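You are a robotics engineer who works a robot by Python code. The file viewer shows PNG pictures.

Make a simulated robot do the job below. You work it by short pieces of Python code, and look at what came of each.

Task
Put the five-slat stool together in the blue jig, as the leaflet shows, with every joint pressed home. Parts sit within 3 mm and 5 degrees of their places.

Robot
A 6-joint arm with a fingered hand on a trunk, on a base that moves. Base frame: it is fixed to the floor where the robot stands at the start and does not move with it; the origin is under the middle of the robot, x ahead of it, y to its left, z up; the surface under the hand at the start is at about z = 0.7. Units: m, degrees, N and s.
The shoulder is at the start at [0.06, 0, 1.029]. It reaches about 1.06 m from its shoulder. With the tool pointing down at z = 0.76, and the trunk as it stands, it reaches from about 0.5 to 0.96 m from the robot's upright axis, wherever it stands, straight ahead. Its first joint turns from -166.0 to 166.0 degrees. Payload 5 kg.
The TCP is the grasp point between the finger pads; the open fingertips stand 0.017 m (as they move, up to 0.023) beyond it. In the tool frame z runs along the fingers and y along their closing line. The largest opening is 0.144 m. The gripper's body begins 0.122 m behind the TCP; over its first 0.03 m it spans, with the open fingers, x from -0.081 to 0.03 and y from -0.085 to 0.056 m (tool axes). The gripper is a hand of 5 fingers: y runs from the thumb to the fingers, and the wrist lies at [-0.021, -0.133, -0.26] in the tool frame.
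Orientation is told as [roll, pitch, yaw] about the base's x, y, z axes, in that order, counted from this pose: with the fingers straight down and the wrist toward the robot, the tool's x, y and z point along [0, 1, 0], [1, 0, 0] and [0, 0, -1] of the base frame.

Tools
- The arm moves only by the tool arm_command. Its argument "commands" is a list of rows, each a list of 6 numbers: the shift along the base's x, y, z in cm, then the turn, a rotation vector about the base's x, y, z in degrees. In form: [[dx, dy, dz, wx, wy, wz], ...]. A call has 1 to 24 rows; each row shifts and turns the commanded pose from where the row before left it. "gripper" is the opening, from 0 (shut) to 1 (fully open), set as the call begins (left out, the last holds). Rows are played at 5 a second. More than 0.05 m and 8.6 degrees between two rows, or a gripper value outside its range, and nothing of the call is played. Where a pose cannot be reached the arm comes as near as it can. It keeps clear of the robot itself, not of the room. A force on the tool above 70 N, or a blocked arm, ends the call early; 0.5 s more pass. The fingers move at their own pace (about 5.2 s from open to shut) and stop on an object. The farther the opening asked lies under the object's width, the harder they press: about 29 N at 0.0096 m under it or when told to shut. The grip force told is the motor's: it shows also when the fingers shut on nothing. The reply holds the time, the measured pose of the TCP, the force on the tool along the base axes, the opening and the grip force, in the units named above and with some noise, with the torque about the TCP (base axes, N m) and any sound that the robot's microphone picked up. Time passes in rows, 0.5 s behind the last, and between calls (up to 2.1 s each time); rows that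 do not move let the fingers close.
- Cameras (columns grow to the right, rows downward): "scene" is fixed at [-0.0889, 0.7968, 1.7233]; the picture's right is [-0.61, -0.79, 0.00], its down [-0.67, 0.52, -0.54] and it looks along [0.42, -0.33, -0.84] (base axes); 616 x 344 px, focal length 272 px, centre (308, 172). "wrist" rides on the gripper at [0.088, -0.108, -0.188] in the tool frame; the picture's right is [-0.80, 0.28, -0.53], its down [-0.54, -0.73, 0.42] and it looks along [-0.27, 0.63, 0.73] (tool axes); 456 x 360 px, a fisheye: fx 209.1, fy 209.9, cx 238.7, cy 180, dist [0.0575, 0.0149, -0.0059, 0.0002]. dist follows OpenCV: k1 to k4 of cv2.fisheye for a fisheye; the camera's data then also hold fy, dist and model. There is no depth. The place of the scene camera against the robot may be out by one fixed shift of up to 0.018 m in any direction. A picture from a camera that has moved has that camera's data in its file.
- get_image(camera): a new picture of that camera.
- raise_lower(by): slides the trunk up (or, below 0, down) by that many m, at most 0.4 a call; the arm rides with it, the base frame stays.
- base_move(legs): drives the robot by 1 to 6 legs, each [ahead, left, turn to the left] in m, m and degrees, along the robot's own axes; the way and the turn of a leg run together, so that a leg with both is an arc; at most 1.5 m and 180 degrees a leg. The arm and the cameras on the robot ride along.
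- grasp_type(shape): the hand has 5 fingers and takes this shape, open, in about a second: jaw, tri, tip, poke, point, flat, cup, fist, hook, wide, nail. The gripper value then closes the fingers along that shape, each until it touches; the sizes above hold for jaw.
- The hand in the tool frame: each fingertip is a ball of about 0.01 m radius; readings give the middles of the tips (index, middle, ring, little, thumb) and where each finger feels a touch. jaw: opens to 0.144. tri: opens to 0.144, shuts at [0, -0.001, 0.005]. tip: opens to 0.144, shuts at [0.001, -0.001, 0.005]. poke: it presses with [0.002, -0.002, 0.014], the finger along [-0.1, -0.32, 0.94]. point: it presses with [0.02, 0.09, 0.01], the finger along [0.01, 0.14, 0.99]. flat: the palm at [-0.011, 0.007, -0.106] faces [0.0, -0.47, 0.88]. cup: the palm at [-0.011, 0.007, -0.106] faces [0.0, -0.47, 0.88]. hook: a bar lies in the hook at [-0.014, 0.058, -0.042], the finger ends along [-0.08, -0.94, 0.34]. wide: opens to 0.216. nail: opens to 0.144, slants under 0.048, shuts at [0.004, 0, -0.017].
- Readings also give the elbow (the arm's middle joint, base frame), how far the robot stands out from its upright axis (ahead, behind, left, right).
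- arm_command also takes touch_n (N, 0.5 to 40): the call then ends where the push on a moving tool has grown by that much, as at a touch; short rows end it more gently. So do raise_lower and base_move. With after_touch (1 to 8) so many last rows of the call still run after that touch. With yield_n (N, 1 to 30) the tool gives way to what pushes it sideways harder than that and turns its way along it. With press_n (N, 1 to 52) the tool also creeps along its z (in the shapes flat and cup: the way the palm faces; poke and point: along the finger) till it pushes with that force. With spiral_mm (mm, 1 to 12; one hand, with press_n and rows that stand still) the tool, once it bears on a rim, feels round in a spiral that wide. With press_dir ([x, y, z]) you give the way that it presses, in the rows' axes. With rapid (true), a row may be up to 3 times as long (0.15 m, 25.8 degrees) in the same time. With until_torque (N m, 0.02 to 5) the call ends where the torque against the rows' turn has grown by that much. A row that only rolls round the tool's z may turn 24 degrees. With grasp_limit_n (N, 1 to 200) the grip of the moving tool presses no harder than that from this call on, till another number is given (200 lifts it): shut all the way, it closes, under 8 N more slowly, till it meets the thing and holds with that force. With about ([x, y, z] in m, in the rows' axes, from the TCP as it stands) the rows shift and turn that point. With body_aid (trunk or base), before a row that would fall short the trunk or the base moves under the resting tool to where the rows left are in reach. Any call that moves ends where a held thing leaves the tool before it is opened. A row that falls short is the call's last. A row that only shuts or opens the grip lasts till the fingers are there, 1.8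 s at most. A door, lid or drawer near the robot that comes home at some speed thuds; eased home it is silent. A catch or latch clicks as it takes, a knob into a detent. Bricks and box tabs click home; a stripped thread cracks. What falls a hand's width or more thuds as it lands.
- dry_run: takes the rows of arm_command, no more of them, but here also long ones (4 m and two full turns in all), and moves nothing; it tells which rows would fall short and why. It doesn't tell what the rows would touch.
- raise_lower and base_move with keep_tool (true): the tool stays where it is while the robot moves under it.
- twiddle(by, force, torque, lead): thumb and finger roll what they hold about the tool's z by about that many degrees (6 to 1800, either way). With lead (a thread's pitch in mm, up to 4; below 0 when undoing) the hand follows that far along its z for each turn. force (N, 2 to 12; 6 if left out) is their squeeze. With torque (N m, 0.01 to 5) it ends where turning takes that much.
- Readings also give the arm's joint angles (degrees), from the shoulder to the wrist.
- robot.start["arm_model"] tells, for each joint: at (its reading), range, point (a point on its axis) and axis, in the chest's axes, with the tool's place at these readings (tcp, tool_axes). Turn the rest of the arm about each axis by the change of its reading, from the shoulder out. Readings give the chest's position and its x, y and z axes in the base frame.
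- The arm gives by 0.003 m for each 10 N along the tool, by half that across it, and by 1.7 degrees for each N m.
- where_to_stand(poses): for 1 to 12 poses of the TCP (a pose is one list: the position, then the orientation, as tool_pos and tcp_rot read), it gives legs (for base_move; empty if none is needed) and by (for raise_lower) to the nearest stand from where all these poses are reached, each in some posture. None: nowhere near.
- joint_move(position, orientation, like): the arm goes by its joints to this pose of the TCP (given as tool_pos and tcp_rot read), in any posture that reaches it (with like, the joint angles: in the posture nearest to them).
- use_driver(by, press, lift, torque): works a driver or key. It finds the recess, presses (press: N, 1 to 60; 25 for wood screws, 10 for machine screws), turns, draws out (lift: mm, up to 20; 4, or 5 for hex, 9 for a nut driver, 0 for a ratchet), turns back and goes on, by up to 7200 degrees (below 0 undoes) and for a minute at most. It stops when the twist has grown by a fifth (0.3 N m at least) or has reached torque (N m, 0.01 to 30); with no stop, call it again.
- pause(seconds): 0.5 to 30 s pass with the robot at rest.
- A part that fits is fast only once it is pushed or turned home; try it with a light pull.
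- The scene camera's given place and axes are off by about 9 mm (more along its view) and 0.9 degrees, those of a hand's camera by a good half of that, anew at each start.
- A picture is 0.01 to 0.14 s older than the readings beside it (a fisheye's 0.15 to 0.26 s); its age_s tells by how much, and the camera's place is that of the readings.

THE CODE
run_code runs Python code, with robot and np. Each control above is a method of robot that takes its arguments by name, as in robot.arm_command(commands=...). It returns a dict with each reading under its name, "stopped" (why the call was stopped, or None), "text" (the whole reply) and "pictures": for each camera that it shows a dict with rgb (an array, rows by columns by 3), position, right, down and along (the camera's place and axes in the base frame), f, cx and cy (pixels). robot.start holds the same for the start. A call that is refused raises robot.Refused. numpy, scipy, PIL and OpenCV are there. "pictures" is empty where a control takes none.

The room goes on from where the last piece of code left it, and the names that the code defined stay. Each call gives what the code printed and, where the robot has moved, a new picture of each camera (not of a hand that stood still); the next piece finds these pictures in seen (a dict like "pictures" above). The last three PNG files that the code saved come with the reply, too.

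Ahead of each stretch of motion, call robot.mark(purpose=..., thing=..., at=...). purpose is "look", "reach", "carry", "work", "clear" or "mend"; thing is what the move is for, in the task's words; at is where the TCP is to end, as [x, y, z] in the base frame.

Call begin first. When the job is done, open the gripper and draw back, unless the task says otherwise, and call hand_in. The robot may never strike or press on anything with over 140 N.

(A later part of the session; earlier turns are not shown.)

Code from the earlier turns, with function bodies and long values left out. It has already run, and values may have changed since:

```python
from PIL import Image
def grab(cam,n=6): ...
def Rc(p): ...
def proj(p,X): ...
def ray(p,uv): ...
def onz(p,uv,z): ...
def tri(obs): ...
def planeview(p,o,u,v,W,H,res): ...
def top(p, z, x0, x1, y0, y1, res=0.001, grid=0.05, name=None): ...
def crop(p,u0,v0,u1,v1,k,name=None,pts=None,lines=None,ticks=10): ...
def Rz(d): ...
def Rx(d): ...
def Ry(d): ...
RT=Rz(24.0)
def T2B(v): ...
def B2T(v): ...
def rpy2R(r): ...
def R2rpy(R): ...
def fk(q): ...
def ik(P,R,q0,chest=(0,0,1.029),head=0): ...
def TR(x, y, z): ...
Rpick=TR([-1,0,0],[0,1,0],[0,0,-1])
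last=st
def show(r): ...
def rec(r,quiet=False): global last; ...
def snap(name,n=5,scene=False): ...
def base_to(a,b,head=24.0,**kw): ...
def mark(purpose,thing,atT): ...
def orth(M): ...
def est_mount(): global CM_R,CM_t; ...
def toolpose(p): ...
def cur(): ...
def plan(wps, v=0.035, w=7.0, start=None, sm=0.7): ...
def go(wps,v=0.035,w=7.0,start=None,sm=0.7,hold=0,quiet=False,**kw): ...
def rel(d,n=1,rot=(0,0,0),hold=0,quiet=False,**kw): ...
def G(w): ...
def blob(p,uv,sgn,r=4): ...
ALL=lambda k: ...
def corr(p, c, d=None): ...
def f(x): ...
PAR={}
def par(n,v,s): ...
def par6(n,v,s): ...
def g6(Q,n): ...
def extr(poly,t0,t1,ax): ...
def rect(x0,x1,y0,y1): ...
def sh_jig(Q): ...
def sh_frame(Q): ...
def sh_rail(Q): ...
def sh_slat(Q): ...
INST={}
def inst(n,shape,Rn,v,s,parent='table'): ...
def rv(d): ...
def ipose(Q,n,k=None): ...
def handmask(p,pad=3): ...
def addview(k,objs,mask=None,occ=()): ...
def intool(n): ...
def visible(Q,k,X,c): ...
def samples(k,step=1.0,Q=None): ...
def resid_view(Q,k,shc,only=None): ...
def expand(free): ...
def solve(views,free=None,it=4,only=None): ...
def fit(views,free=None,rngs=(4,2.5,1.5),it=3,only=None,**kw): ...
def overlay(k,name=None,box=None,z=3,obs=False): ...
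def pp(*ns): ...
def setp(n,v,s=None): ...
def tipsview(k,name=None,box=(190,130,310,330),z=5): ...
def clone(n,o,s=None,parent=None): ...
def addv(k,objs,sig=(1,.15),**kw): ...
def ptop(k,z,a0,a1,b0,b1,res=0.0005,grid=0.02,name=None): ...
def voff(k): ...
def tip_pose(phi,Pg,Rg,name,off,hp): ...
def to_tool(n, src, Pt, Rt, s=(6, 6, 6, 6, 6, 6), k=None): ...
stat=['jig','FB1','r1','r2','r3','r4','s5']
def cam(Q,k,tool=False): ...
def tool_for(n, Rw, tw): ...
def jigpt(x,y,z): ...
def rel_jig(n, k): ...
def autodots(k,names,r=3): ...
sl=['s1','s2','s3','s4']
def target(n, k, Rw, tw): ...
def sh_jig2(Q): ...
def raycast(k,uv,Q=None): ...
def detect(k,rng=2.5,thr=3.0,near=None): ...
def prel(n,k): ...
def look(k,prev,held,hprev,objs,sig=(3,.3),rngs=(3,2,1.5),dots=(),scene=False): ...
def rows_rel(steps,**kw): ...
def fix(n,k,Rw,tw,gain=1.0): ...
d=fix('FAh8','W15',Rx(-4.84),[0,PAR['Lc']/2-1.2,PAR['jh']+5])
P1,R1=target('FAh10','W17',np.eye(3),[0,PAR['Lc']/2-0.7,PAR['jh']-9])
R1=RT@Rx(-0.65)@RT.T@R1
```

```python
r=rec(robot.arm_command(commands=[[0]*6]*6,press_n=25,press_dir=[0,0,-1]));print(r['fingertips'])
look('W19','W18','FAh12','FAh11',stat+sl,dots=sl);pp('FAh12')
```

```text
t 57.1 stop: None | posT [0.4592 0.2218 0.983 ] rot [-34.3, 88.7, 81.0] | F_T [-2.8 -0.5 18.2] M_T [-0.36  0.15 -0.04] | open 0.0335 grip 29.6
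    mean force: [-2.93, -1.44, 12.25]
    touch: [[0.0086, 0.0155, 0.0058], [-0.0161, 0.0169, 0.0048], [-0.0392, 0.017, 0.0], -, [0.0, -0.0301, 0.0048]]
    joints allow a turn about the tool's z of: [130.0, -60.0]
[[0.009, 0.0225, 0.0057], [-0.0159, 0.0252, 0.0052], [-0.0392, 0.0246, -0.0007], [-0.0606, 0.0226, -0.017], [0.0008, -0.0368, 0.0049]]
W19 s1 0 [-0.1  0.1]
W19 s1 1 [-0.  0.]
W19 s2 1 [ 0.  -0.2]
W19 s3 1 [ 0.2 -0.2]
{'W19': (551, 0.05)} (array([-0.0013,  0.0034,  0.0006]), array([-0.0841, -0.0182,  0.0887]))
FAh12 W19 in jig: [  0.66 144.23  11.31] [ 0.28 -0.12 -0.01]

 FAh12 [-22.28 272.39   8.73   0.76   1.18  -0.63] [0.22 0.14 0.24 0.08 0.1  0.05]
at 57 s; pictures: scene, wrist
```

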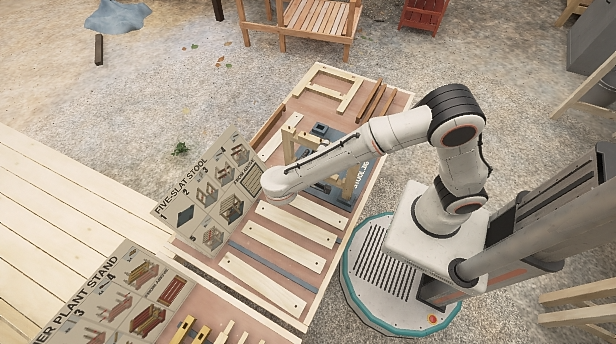

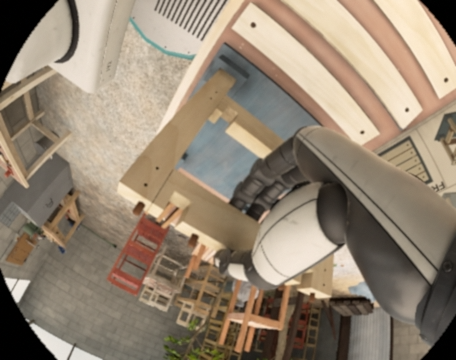

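```python
r=rows_rel([(-0.5,0,3),(-0.3,0,2),(0,0,2),(0,0,0),(0,0,0)])
look('W20','W19','FAh13','FAh12',stat+sl,dots=sl);pp('FAh13')
```

```text
t 58.2 stop: None | posT [0.4579 0.2215 0.9846] rot [-15.0, 88.5, 100.5] | F_T [ 1.2 -0.1  2.3] M_T [-0.12  0.12  0.  ] | open 0.0337 grip 28.7
    mean force: [1.44, 0.65, 2.21]
    touch: [[0.009, 0.0181, 0.006], [-0.0159, 0.0195, 0.0054], [-0.0381, 0.0186, 0.0009], -, [0.0003, -0.0284, 0.0043]]
    joints allow a turn about the tool's z of: [130.0, -60.0]
W20 s1 0 [-0.1  0.1]
W20 s1 1 [-0.1  0. ]
W20 s2 1 [-0.1 -0.2]
W20 s3 1 [ 0.2 -0.1]
{'W20': (514, 0.05)} (array([-0.0002,  0.003 , -0.0002]), array([-0.1079, -0.1977,  0.1074]))
FAh13 W20 in jig: [  0.78 144.26  11.58] [ 0.17 -0.08 -0.06]

 FAh13 [-23.96 273.84  10.6    1.19   1.39  -0.34] [0.24 0.15 0.24 0.08 0.1  0.05]
at 58 s; pictures: scene, wrist
```

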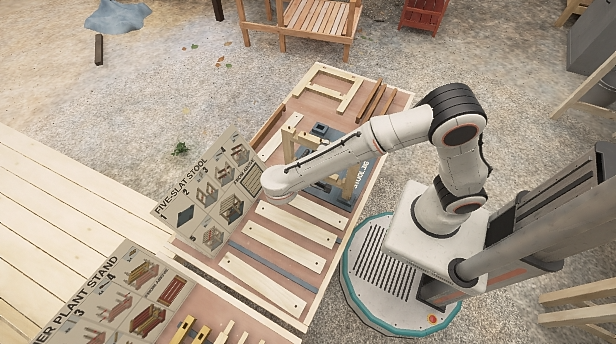

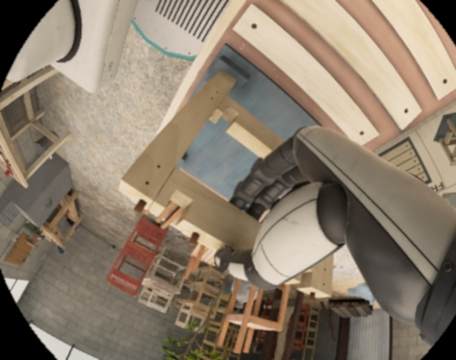

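```python
r=rows_rel([(0,0,3),(0,0,3),(0,0,0),(0,0,0),(0,0,0)])
look('W21','W20','FAh14','FAh13',stat+sl,dots=sl);pp('FAh14')
```

```text
t 59.7 stop: None | posT [0.4591 0.2221 0.989 ] rot [-1.1, 88.2, 113.8] | F_T [ 0.6 -0.4 -5.1] M_T [0.03 0.13 0.04] | open 0.0337 grip 29.2
    mean force: [-0.09, -0.25, -5.24]
    touch: [[0.009, 0.0201, 0.0058], [-0.0158, 0.0201, 0.0048], [-0.0391, 0.0202, -0.0004], -, [0.001, -0.0256, 0.0042]]
    joints allow a turn about the tool's z of: [130.0, -60.0]
W21 s1 0 [-0.   0.1]
W21 s1 1 [ 0.1 -0.1]
W21 s2 1 [-0.  -0.1]
W21 s3 1 [ 0.2 -0.2]
{'W21': (508, 0.05)} (array([0.0003, 0.0014, 0.0004]), array([-0.0436, -0.1461,  0.1255]))
FAh14 W21 in jig: [  0.54 144.03  13.82] [ 0.32 -0.22 -0.46]

 FAh14 [-25.85 275.58  12.51   1.55   1.28   0.15] [0.24 0.17 0.25 0.09 0.12 0.06]
at 60 s; pictures: scene, wrist
```

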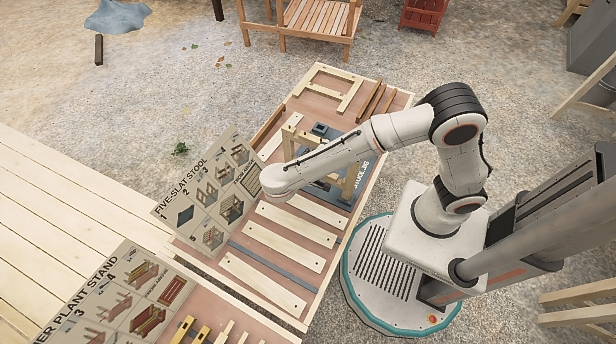

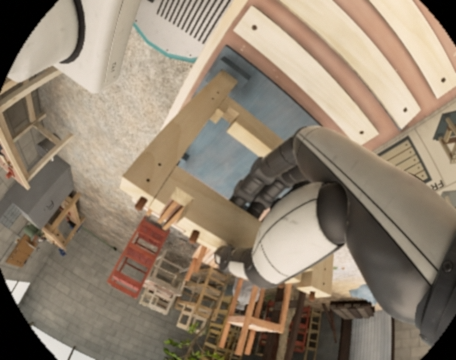

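```python
ims=[]
for k,sa,box in(('W2',-1,(22,125,58,160)),('W2',1,(156,122,192,157)),('W0',1,(53,118,89,153)),('W1',1,(78,113,114,148))):
    c=cam(PAR,k);L=[]
    for z in(PAR['jt'],PAR['jh']):
        pts=[jigpt(sa*PAR['Wc']/2+x,-PAR['Lc']/2+y,z)[1]/1000 for x,y in rect(-PAR['si_a']/2,PAR['si_a']/2,-PAR['si_b']/2,PAR['si_b']/2)]
        L+=[(pts[i],pts[(i+1)%4]) for i in range(4)]
    c['rgb']=c['rgb']*2;ims.append(crop(c,*box,16,lines=L))
Image.fromarray(np.vstack([np.hstack(ims[:2]),np.hstack(ims[2:])])).save('a.png')
```

```text
at 60 s; pictures: a.png
```

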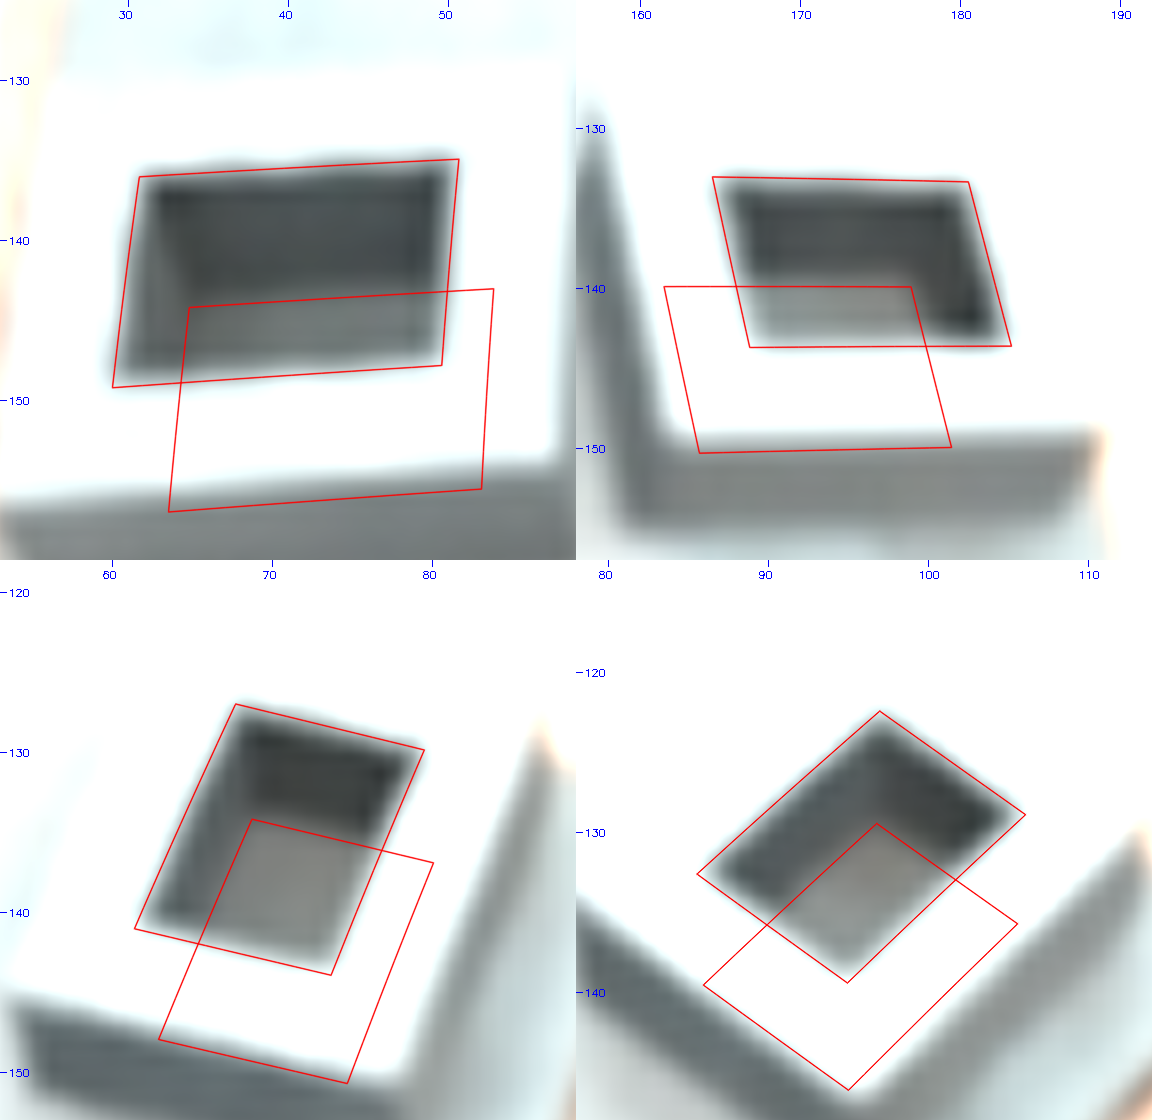

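```python
r=rec(robot.arm_command(commands=[[0]*6]*8,press_n=45,press_dir=[0,0,-1]));print(r['fingertips'])
look('W22','W21','FAh15','FAh12',stat+sl,dots=sl);pp('FAh15')
```

```text
t 61.8 stop: None | posT [0.4591 0.2214 0.975 ] rot [-48.8, 88.8, 66.3] | F_T [-1.4  1.1 31.9] M_T [-0.35 -0.09 -0.03] | open 0.032 grip 29.0
    mean force: [-0.66, 0.02, 21.38]
    touch: [[0.0087, 0.0089, 0.0039], [-0.0163, 0.0098, 0.0019], -, -, [0.0, -0.0369, 0.005]]
    joints allow a turn about the tool's z of: [130.0, -60.0]
[[0.0086, 0.0175, 0.0043], [-0.0145, 0.0194, 0.0022], [-0.0393, 0.0204, -0.0013], [-0.0606, 0.0226, -0.017], [-0.0004, -0.0438, 0.0044]]
W22 s1 0 [-0.1  0.2]
W22 s1 1 [0. 0.]
W22 s2 1 [ 0.1 -0.2]
W22 s3 1 [ 0.2 -0.2]
{'W22': (453, 0.06)} (array([-0.0002,  0.0022, -0.0001]), array([-0.0684, -0.1711,  0.0975]))
FAh15 W22 in jig: [ -0.62 133.72   1.73] [-1.88 -0.01 -0.55]

 FAh15 [-20.71 274.58  18.24   2.62   1.52  -0.95] [0.31 0.24 0.41 0.13 0.14 0.07]
at 62 s; pictures: scene, wrist
```

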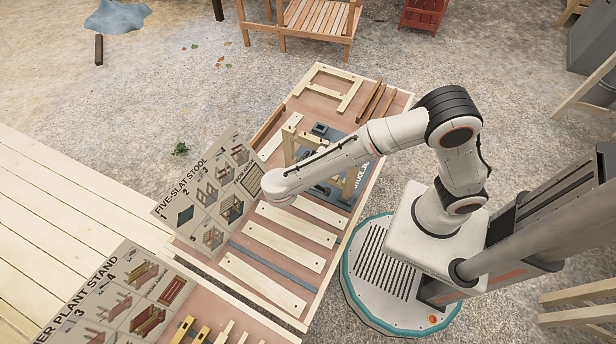

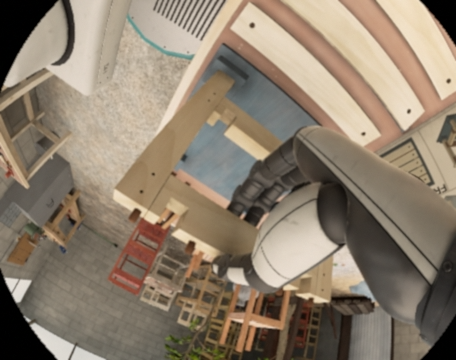

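```python
for i,v_ in enumerate([-21,265.5,8.7,0.76,1.2,-0.9]): setp('FAh15.%d'%i,v_)
print(fit(['W22'],['vW22','FAh15'],rngs=(3,2,1.5)));prel('FAh15','W22')
mark('clear','first side frame',[0.47,0.28,1.1])
r=rows_rel([(0,0,6),(0,0,6),(0,0,5),(0,0,2),(0,0,0),(0,0,0)],gripper=G(0.075))
P,R=cur();print(P,r['fingertips'])
if r['opening']>0.065:
    Rm=RT@Rx(25)@RT.T@R
    wps=[(P+[0,0.05,0],R,0.02),([0.48,0.28,1.11],Rm),([0.62,0.10,1.10],Rpick)]
    rows,poses=plan(wps);print(len(rows),robot.dry_run(commands=rows)['text'],B2T(Rm[:,2]))
```

```text
{'W22': (568, 0.05)}
FAh15 W22 in jig: [ -0.15 143.82  11.63] [ 0.2  -0.06 -0.55]
t 63.2 stop: None | posT [0.4587 0.2232 0.9852] rot [-7.8, 88.4, 107.2] | F_T [-0.1  0.4 -0.2] M_T [-0.01  0.01 -0.01] | open 0.0754 grip 0.1
    mean force: [0.01, -0.2, -0.23]
    joints allow a turn about the tool's z of: [130.0, -60.0]
[0.4587 0.2225 0.9866] [[0.0078, 0.0483, 0.0064], [-0.0157, 0.048, 0.0051], [-0.0388, 0.0486, 0.0], [-0.0615, 0.0501, -0.0171], [-0.0011, -0.0502, 0.0041]]
18 every row is in reach
fingertips at the last pose, as now bent (base frame): [[0.499, 0.383, 1.092], [0.52, 0.393, 1.093], [0.541, 0.403, 1.098], [0.56, 0.414, 1.115], [0.546, 0.299, 1.094]] [ 0.0174 -0.8937 -0.4484]
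at 63 s; pictures: scene, wrist
```

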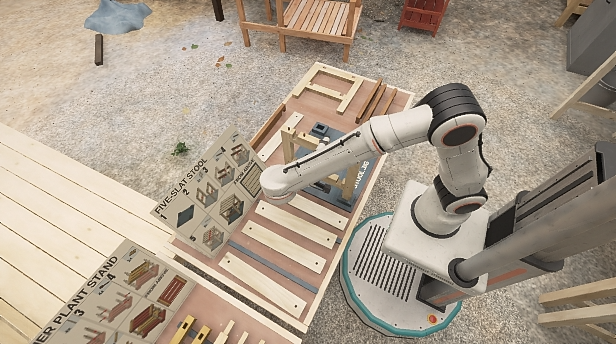

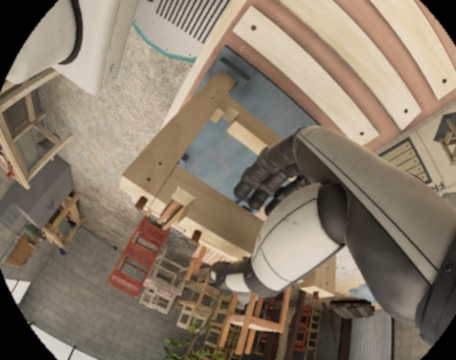

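```python
inst('FL',sh_frame,np.eye(3),[0.3,PAR['Lc']/2-0.5,11.5,0,0,0],[1.5,1.5,1,1.5,.3,.5],'jig')
def handpts(tips=None,op=None):
    tips=np.array(tips if tips is not None else last['fingertips'],float)
    if op is not None: tips[:4,1]=op/2+0.01;tips[4,1]=-op/2-0.012
    S=[]
    def cap(a,b,r0,r1=None):
        n=max(2,int(np.linalg.norm(np.array(a)-b)/0.008))
        for p,r in zip(np.linspace(a,b,n),np.linspace(r0,r1 or r0,n)): S.append([*p,r])
    for t in tips[:4]:
        m=[t[0],max(t[1]+0.01,0.045),-0.045];cap(t,m,0.01,0.012);cap(m,[t[0],0.042,-0.11],0.013)
    t=tips[4];m=[0,t[1]-0.008,-0.04];cap(t,m,0.013);cap(m,[0.005,-0.055,-0.09],0.013,0.026);cap([0.005,-0.055,-0.09],[0,-0.06,-0.13],0.026)
    for x in(-0.056,-0.025,0.005): cap([x,0.03,-0.125],[x,-0.06,-0.15],0.025)
    cap([-0.021,-0.05,-0.15],[-0.021,-0.133,-0.26],0.04,0.055);S.append([0.088,-0.108,-0.19,0.035])
    return np.array(S)
def dist_to(X,rad,objs):
    best=(1e9,None,None)
    for n in objs:
        R_,t_=ipose(PAR,n);L=(X*1000-t_)@R_
        for lo,hi in INST[n][0](PAR)[1]:
            q=np.maximum(lo-L,L-hi);d=np.linalg.norm(np.maximum(q,0),axis=1)+np.minimum(q.max(1),0)-rad*1000
            if d.min()<best[0]: best=(round(float(d.min()),1),n,int(d.argmin()))
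    return best
def clearance(poses,objs,held=None,op=None,verbose=False):
    S=handpts(op=op);out=[];outh=[]
    if held:
        v=g6(PAR,held);Rr=rv(v[3:])@INST[held][1];E=INST[held][0](PAR)[0]
        HP=np.concatenate([np.linspace(a,b,max(2,int(np.linalg.norm(a-b)/4))) for a,b in E])@Rr.T+v[:3]
    fine=[]
    for (P0,Ra),(P1_,Rb) in zip(poses[:-1],poses[1:]):
        for s_ in(0,1/3,2/3): fine.append((P0+(P1_-P0)*s_,orth(Ra+(Rb-Ra)*s_)))
    fine.append(poses[-1])
    for P,R in fine:
        Rt=RT.T@R;out.append(dist_to(S[:,:3]@Rt.T+P,S[:,3],objs))
        if held: outh.append(dist_to(HP/1000@Rt.T+P,np.zeros(len(HP)),objs))
    i=int(np.argmin([o[0] for o in out]));print('hand clearance',out[i],'at row',round(i/3,1),'pt',S[out[i][2]].round(3))
    if held:
        i=int(np.argmin([o[0] for o in outh]));print('held clearance',outh[i],'at row',round(i/3,1))
    if verbose: print([o[0] for o in out[::3]],[o[0] for o in outh[::3]])
    return min(o[0] for o in out),min([o[0] for o in outh] or [1e9])
c,_=clearance(poses,['FL'],verbose=True)
if c>3:
    R_,t_=ipose(PAR,'FB1');gB=(t_+R_@[-24,0,PAR['H']-PAR['rh2']/2-2.5])/1000;gB[2]=0.718;print(gB)
    mark('reach','second side frame',gB)
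    r=go(wps)
    if not r['stopped']:
        snap('W23',scene=True)
        r=base_to(-0.022,-0.32)
        snap('W24',scene=True)
```

```text
hand clearance (12.0, 'FL', 52) at row 0.0 pt [-0.001 -0.05   0.004  0.013]
[12.0, 12.0, 12.1, 20.1, 27.0, 33.9, 41.6, 55.4, 62.5, 57.7, 52.2, 50.0, 51.9, 55.3, 60.0, 68.1, 78.9, 88.2, 91.6] []
[ 0.6923 -0.4981  0.718 ]
t 67.9 stop: None | posT [0.6191 0.1013 1.096 ] rot [-0.1, 0.0, 114.1] | F_T [0.  0.3 0. ] M_T [ 0.   -0.04 -0.01] | open 0.0757 grip 0.0
    joints allow a turn about the tool's z of: [220.0, -10.0]
t 71.0 stop: None | posT [ 0.6195 -0.4235  1.0972] rot [-0.1, 0.0, 114.0] | F_T [0.1 0.1 0.2] M_T [-0.03  0.01  0.03] | open 0.0757 grip 0.2
at 71 s; pictures: scene, wrist
```

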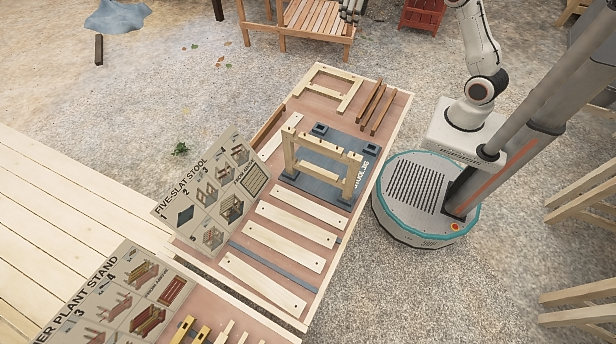

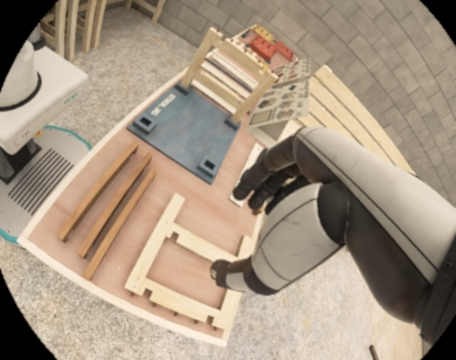

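```python
clone('FB2','FB1')
stat2=['jig','FL','r1','r2','r3','r4','s5']
addv('W23',stat2+sl,sig=(3,.3));addv('W24',stat2+['FB2']+sl,sig=(3,.3))
print(fit(['W23','W24'],['vW23','vW24','FL','FB2'],rngs=(4,2.5,1.5)));pp('FL','FB1','FB2');print(voff('W23'),voff('W24'))
overlay('W23','a.png')
c=cam(PAR,'W23');BR=np.array([0.684,0.26,0.704]);TRr=np.array([0.834,0.258,0.963]);dn=(BR-TRr)/np.linalg.norm(BR-TRr)
Image.fromarray(planeview(c,TRr+[0,0.46,0],[0,-1,0],dn,1380,900,0.46/1380)).save('b.png')
R_,t_=ipose(PAR,'FB2');gB=(t_+R_@[-24,0,PAR['H']-PAR['rh2']/2-2.5])/1000-voff('W24')[0];gB[2]=0.718;print(gB)
RgB=Rz(PAR['FB2.5'])@Rpick
r=go([(gB+[0,0,0.04],RgB)],hold=1)
look('W25',None,None,None,stat2+['FB2'],rngs=(5,3,1.5));overlay('W25','c.png');
```

```text
{'W23': (817, 0.07), 'W24': (590, 0.07)}

 FL [ -0.05 145.85  11.16   0.01   0.15   0.19] [0.41 0.3  0.36 0.09 0.12 0.1 ] 
 FB1 [ 715.62 -223.66   12.13    0.      0.      0.14] [0.75 0.71 0.27 0.   0.   0.11] 
 FB2 [ 715.85 -224.13   11.95    0.      0.      0.08] [0.41 0.57 0.78 0.   0.   0.11] 
(array([ 0.0013, -0.0009,  0.0017]), array([ 0.0016, -0.147 , -0.1009])) (array([ 0.0011, -0.003 ,  0.0012]), array([ 0.0537, -0.1586, -0.0178]))
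[ 0.6911 -0.4956  0.718 ]
t 74.3 stop: None | posT [ 0.6935 -0.4971  0.7577] rot [-0.1, 0.0, 114.0] | F_T [ 0.3  0.5 -0.6] M_T [ 0.01 -0.    0.01] | open 0.0757 grip 0.0
    joints allow a turn about the tool's z of: [90.0, -10.0]
{'W25': (1064, 0.05)} (array([-0.0003, -0.0011,  0.0001]), array([-0.0137,  0.0018,  0.1112]))
at 74 s; pictures: scene, wrist, a.png, b.png, c.png
```

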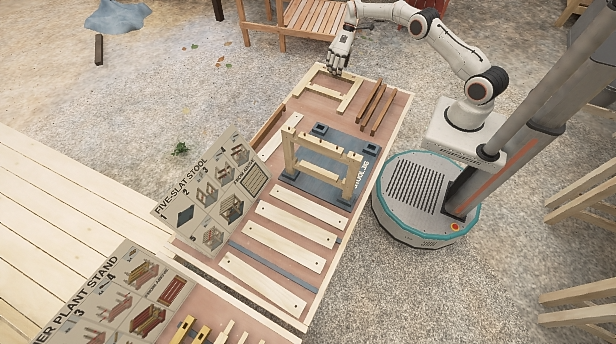

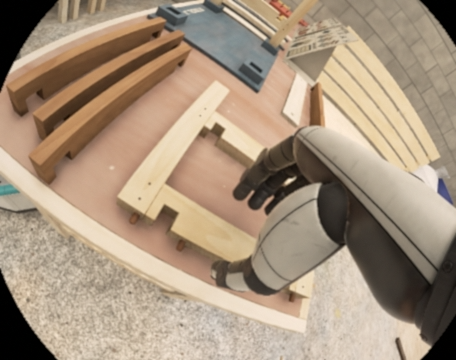

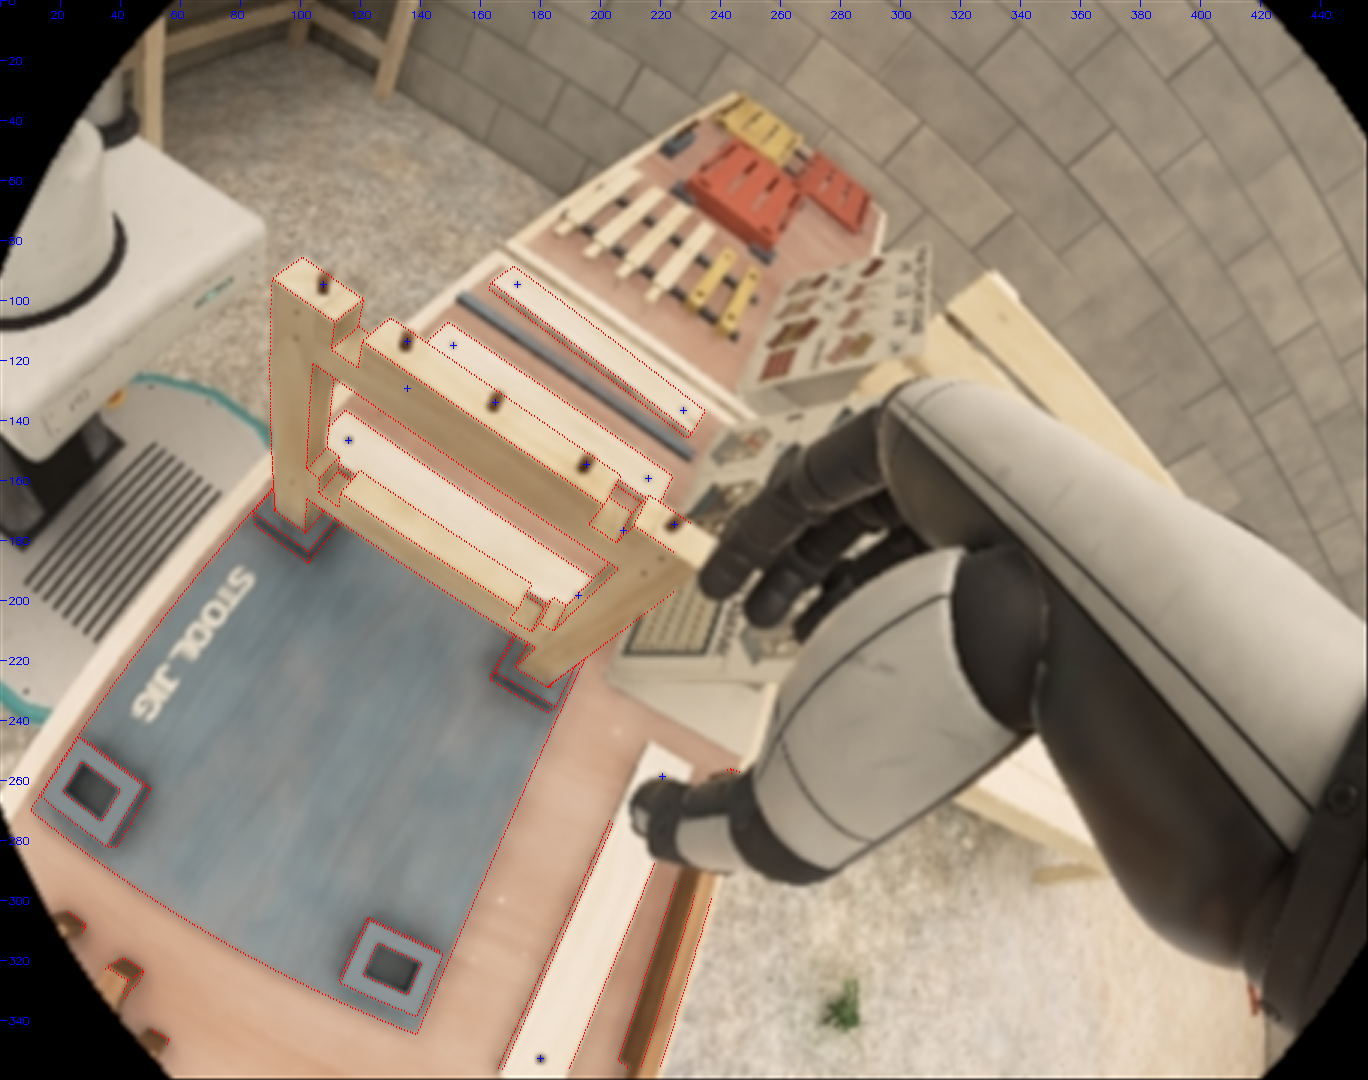

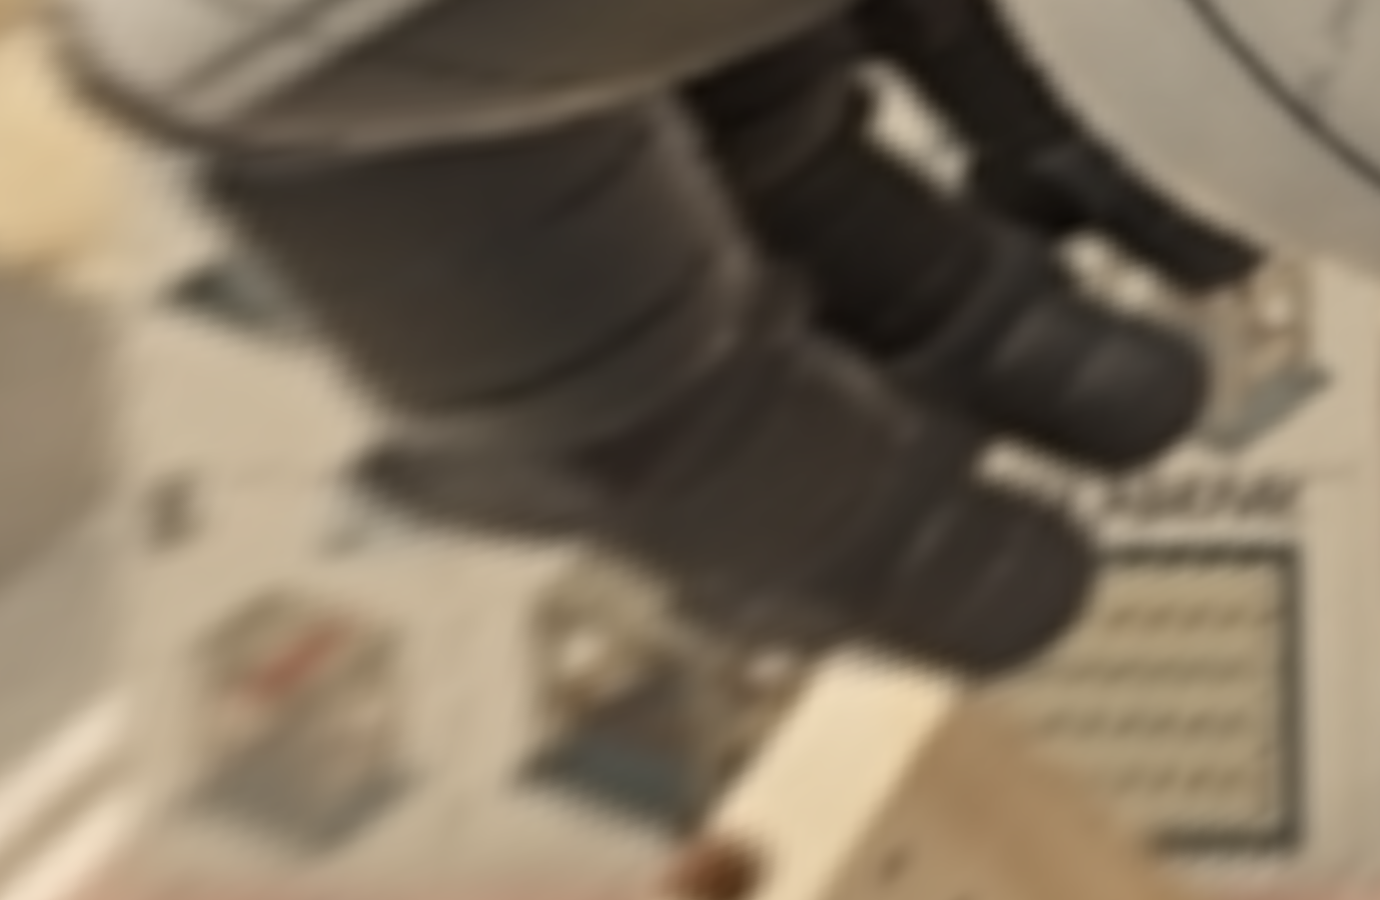

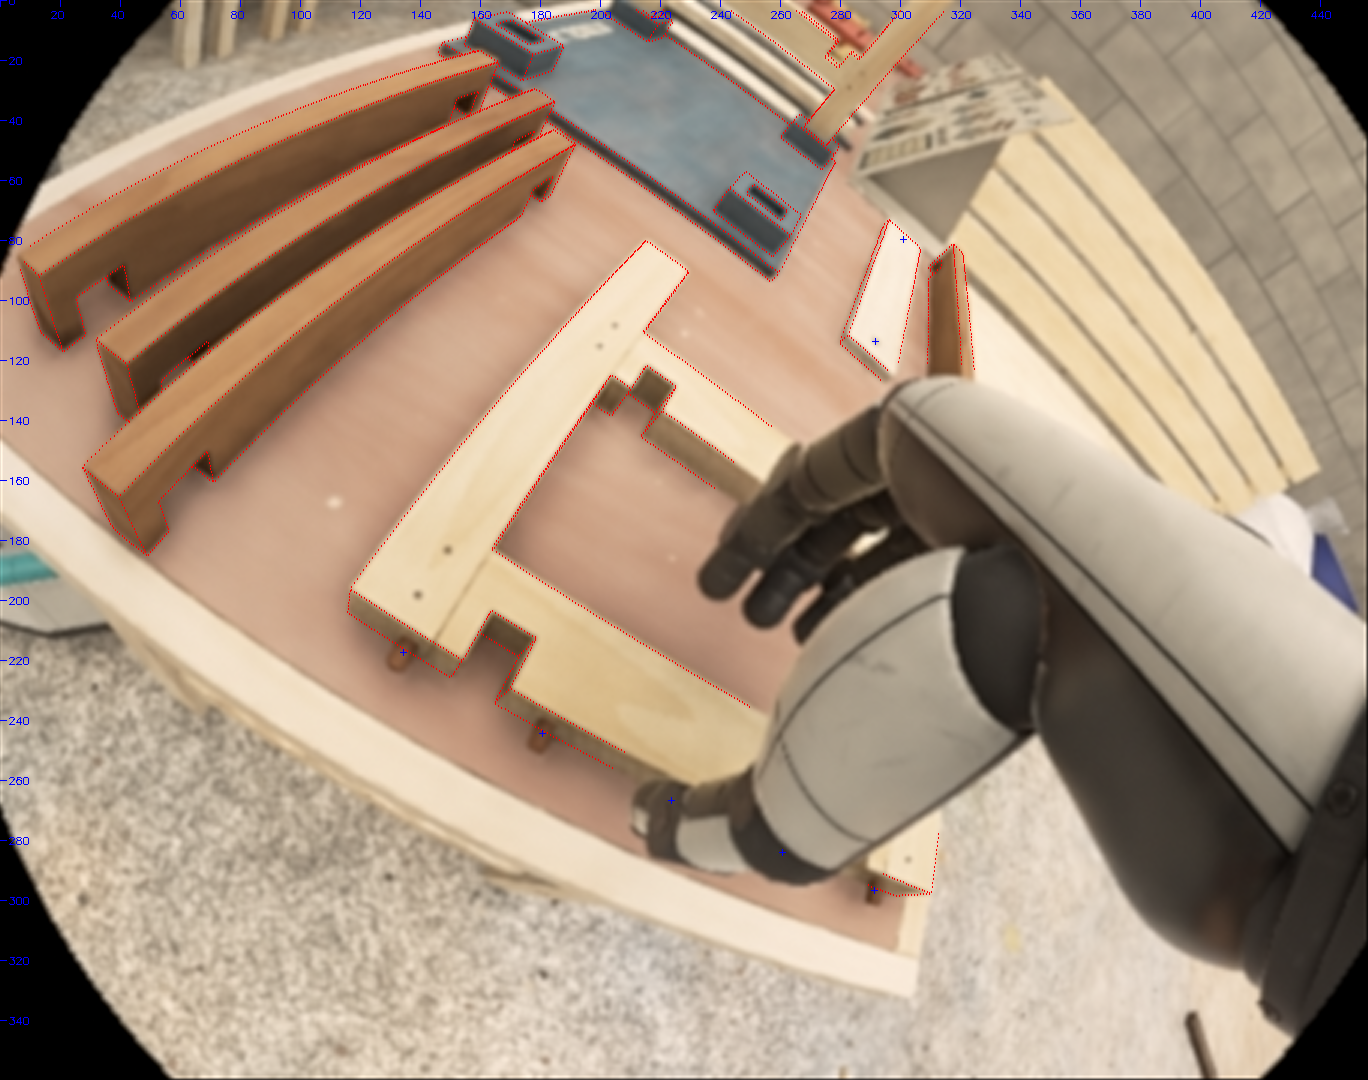

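```python
r=go([(gB+[0.001,-0.0015,0],RgB)],v=0.012,touch_n=6,gripper=G(0.06))
if cur()[0][2]<0.7205:
    r=rel([0,0,0],1,gripper=0,hold=2);print(r['fingertips'])
Pg,Rg=cur();print(Pg)
```

```text
t 76.4 stop: None | posT [ 0.6939 -0.4961  0.7175] rot [-0.1, 0.4, 114.5] | F_T [-0.1  0.  -0.7] M_T [-0.04 -0.01 -0.02] | open 0.06 grip 0.0
    joints allow a turn about the tool's z of: [100.0, -10.0]
t 78.6 stop: None | posT [ 0.6941 -0.4965  0.7177] rot [-0.3, 0.5, 114.9] | F_T [ 0.7 -1.   2.3] M_T [-0.01  0.02  0.14] | open 0.0365 grip 28.8
    mean force: [-0.16, 0.23, 0.87]
    touch: [[0.0077, 0.0181, 0.0055], [-0.0158, 0.0185, 0.0049], [-0.0389, 0.0168, -0.0005], -, [-0.0003, -0.0282, 0.0045]]
    joints allow a turn about the tool's z of: [100.0, -10.0]
[[0.0082, 0.0251, 0.0046], [-0.0155, 0.0258, 0.0055], [-0.0388, 0.0248, -0.0001], [-0.0612, 0.0224, -0.0171], [0.0005, -0.0364, 0.0044]]
[ 0.6906 -0.497   0.7179]
at 79 s; pictures: scene, wrist
```

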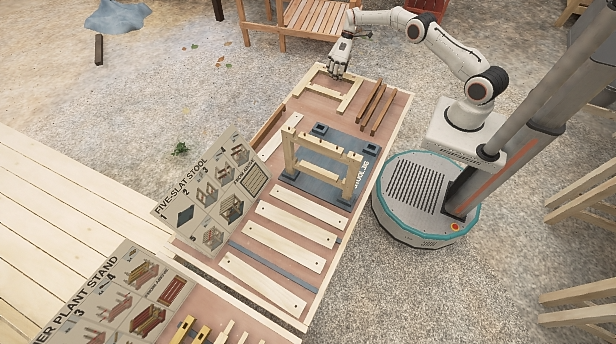

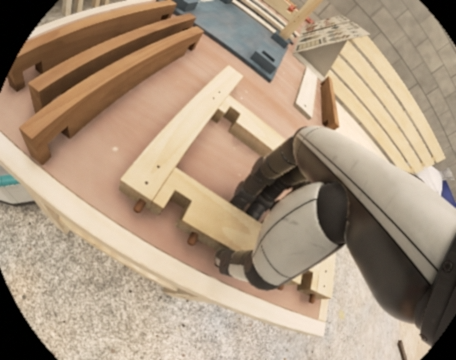

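```python
def cur():
    P,R=toolpose(robot.get_image(camera='wrist')['pictures']['wrist'])
    return B2T((P+np.array(last['tool_pos']))/2),orth(R+rpy2R(last['tcp_rot']))
Pg,Rg=cur();offB=np.array([0,-0.002,0])
to_tool('FBh','FB2',Pg+offB,Rg)
mark('carry','second side frame',[0.459,-0.066,0.986])
r=go([tip_pose(ph,Pg,Rg,'FB2',offB,0) for ph in np.arange(5,46,5)],w=3.8)
if not r['stopped']: r=base_to(-0.024,-0.08,keep_tool=True)
if not r['stopped']:
    wps=[tip_pose(ph,Pg,Rg,'FB2',offB,0) for ph in np.arange(50,81,5)]
    P9,R9=tip_pose(88,Pg,Rg,'FB2',offB,0)
    wps+=[(P9+[0,0,0.003],R9),(P9+[0,0,0.065],tip_pose(90,Pg,Rg,'FB2',offB,0)[1],0.015)]
    rows,poses=plan(wps,w=4.0);d=robot.dry_run(commands=rows);print(len(rows),d['text']);clearance(poses,['FL'])
    if d['text'].startswith('every'): r=go(wps,w=4.0,hold=1)
look('W26',None,'FBh1','FAh3',stat2,rngs=(5,3,2,1.5));pp('FBh1');overlay('W26','a.png');
```

```text
t 82.5 stop: None | posT [ 0.6936 -0.4037  0.9071] rot [0.2, 45.0, 114.7] | F_T [-0.4  0.4 -4. ] M_T [-0.05  0.2  -0.01] | open 0.0345 grip 29.4
    touch: [[0.0081, 0.0198, 0.0055], [-0.0154, 0.0179, 0.0056], [-0.0389, 0.0184, 0.0002], -, [0.0002, -0.0266, 0.0042]]
    joints allow a turn about the tool's z of: [220.0, -30.0]
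t 88.0 stop: None | posT [ 0.6932 -0.3985  0.9069] rot [-0.1, 45.2, 114.3] | F_T [ 0.4  0.4 -2.4] M_T [-0.04  0.05 -0.01] | open 0.0341 grip 28.9
    touch: [[0.009, 0.0198, 0.0063], [-0.0152, 0.0183, 0.0059], [-0.0391, 0.0178, 0.0008], -, [0.0002, -0.0272, 0.0038]]
18 every row is in reach
fingertips at the last pose, as now bent (base frame): [[0.713, 0.078, 1.016], [0.735, 0.088, 1.014], [0.754, 0.104, 1.014], [0.767, 0.128, 1.018], [0.721, 0.085, 1.076]]
hand clearance (165.2, 'FL', 119) at row 13.0 pt [-0.021 -0.133 -0.26   0.055]
t 92.0 stop: None | posT [ 0.6922 -0.2124  1.0408] rot [115.8, 89.1, -129.7] | F_T [-0.8  0.  -5.1] M_T [0.04 0.11 0.  ] | open 0.0339 grip 29.0
    touch: [[0.0093, 0.0178, 0.0062], [-0.0152, 0.0189, 0.0064], [-0.0381, 0.0186, 0.0021], -, [0.0006, -0.0263, 0.0044]]
    joints allow a turn about the tool's z of: [140.0, -30.0]
{'W26': (985, 0.07)} (array([-0.0001,  0.002 ,  0.0004]), array([0.325 , 0.0075, 0.243 ]))
FBh1 W26 in jig: [ 228.36 -297.46   68.15] [-0.8   0.59 -0.93]

 FBh1 [-25.76 273.51   9.2    0.76   1.34   0.18] [0.21 0.14 0.22 0.07 0.1  0.05]
at 92 s; pictures: scene, wrist, a.png
```

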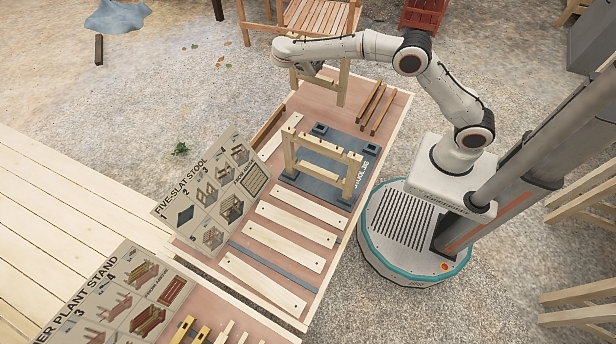

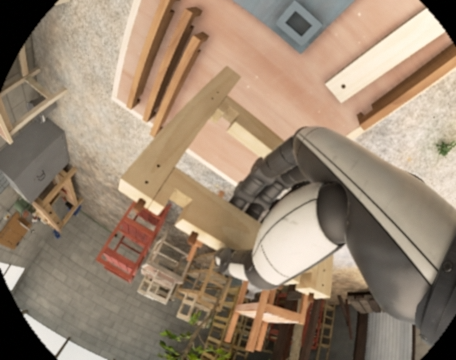

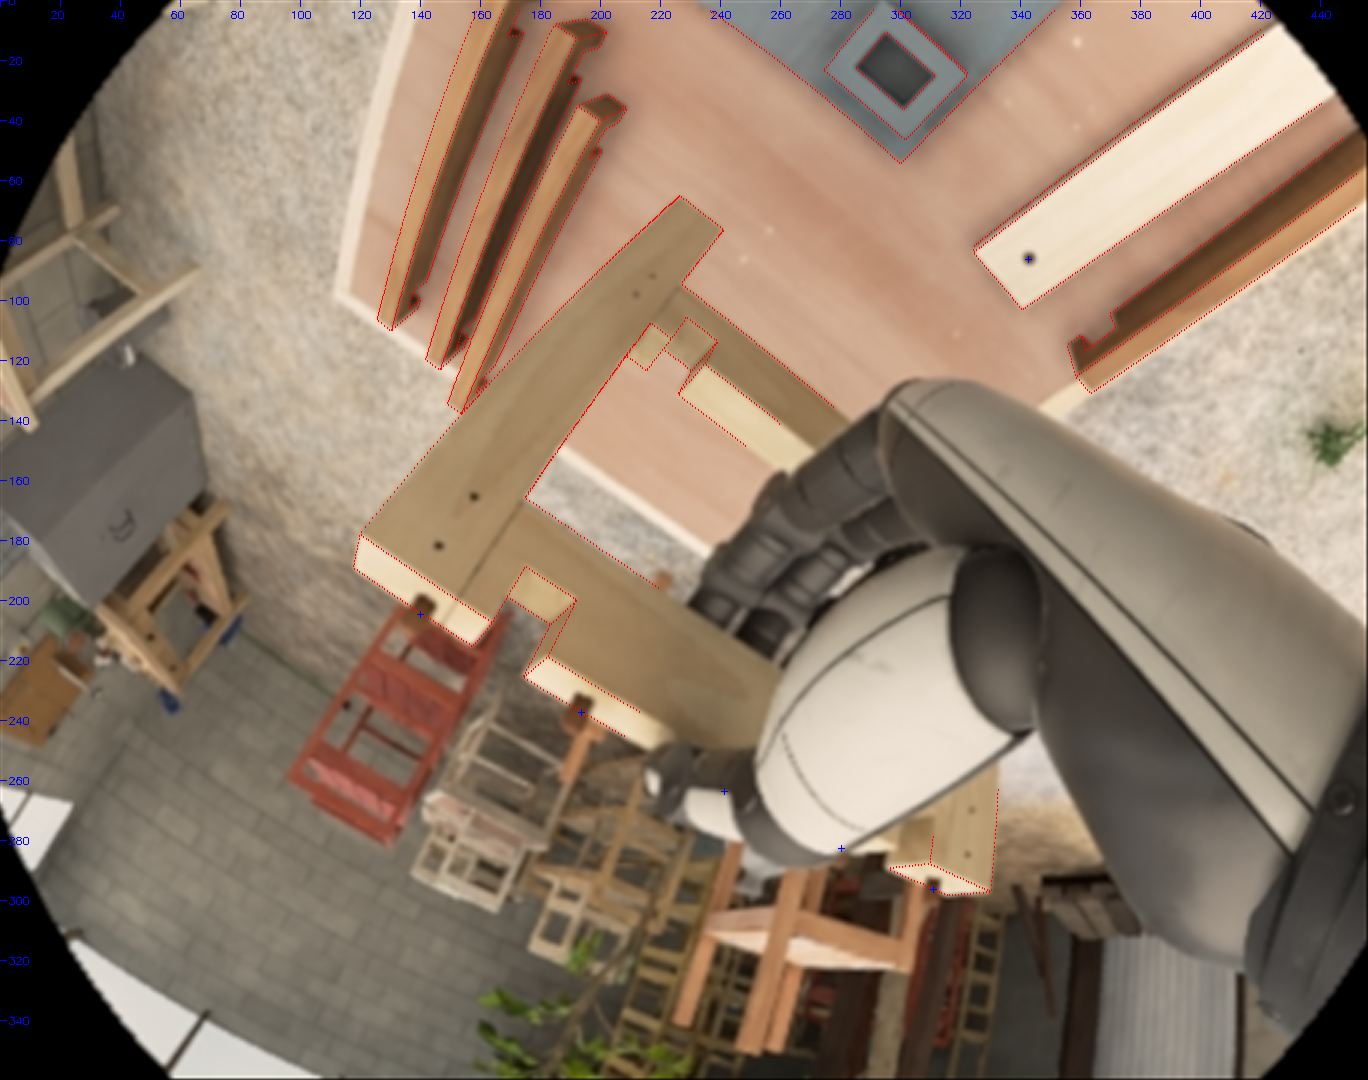

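```python
P1,R1=target('FBh1','W26',Rx(-4.5),[0,-PAR['Lc']/2-1.5,PAR['jh']+8]);print(P1)
P,R=cur()
wps=[([P1[0]+0.02,P1[1]-0.005,P[2]-0.003],R1),(P1,R1,0.015)]
rows,poses=plan(wps,v=0.025);print(robot.dry_run(commands=rows)['text']);c=clearance(poses,stat2,'FBh1',verbose=True)
if c[0]>15 and c[1]>2:
    r=go(wps,v=0.025,hold=2)
    look('W27',None,'FBh2','FBh1',stat2,rngs=(4,3,2,1.5));pp('FBh2');overlay('W27','a.png');overlay('W27',box=(195,25,275,115),z=10,name='b.png')
```

```text
[ 0.4598 -0.0464  1.0171]
every row is in reach
fingertips at the last pose, as now bent (base frame): [[0.434, 0.135, 0.991], [0.456, 0.145, 0.99], [0.475, 0.159, 0.99], [0.488, 0.185, 0.993], [0.44, 0.144, 1.051]]
hand clearance (45.9, 'FL', 111) at row 15.0 pt [-0.021 -0.092 -0.205  0.048]
held clearance (6.7, 'jig', 364) at row 15.0
[186.9, 182.3, 169.9, 154.5, 140.4, 129.1, 119.4, 110.2, 101.4, 92.4, 83.6, 74.9, 65.8, 56.0, 48.6, 45.9] [79.7, 75.0, 62.1, 45.3, 32.6, 34.4, 31.1, 26.1, 34.4, 40.1, 29.1, 27.8, 24.6, 16.6, 9.3, 6.7]
t 96.0 stop: None | posT [ 0.4593 -0.0449  1.0157] rot [175.7, 85.8, -69.2] | F_T [-0.1 -0.6 -5.3] M_T [0.08 0.12 0.01] | open 0.0352 grip 29.1
    mean force: [0.22, 0.05, -5.56]
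    touch: [[0.008, 0.0191, 0.0063], [-0.016, 0.0181, 0.0056], [-0.0396, 0.0184, -0.0002], -, [-0.0003, -0.0272, 0.0042]]
    joints allow a turn about the tool's z of: [130.0, -50.0]
{'W27': (739, 0.08)} (array([-0.0001,  0.0035,  0.0014]), array([-0.1777,  0.1709,  0.1024]))
FBh2 W27 in jig: [   7.29 -143.73   44.7 ] [-4.25 -1.3   0.19]

 FBh2 [-33.44 272.82   5.27  -0.02   0.89   1.71] [0.21 0.14 0.26 0.08 0.11 0.05]
at 96 s; pictures: scene, wrist, a.png, b.png
```

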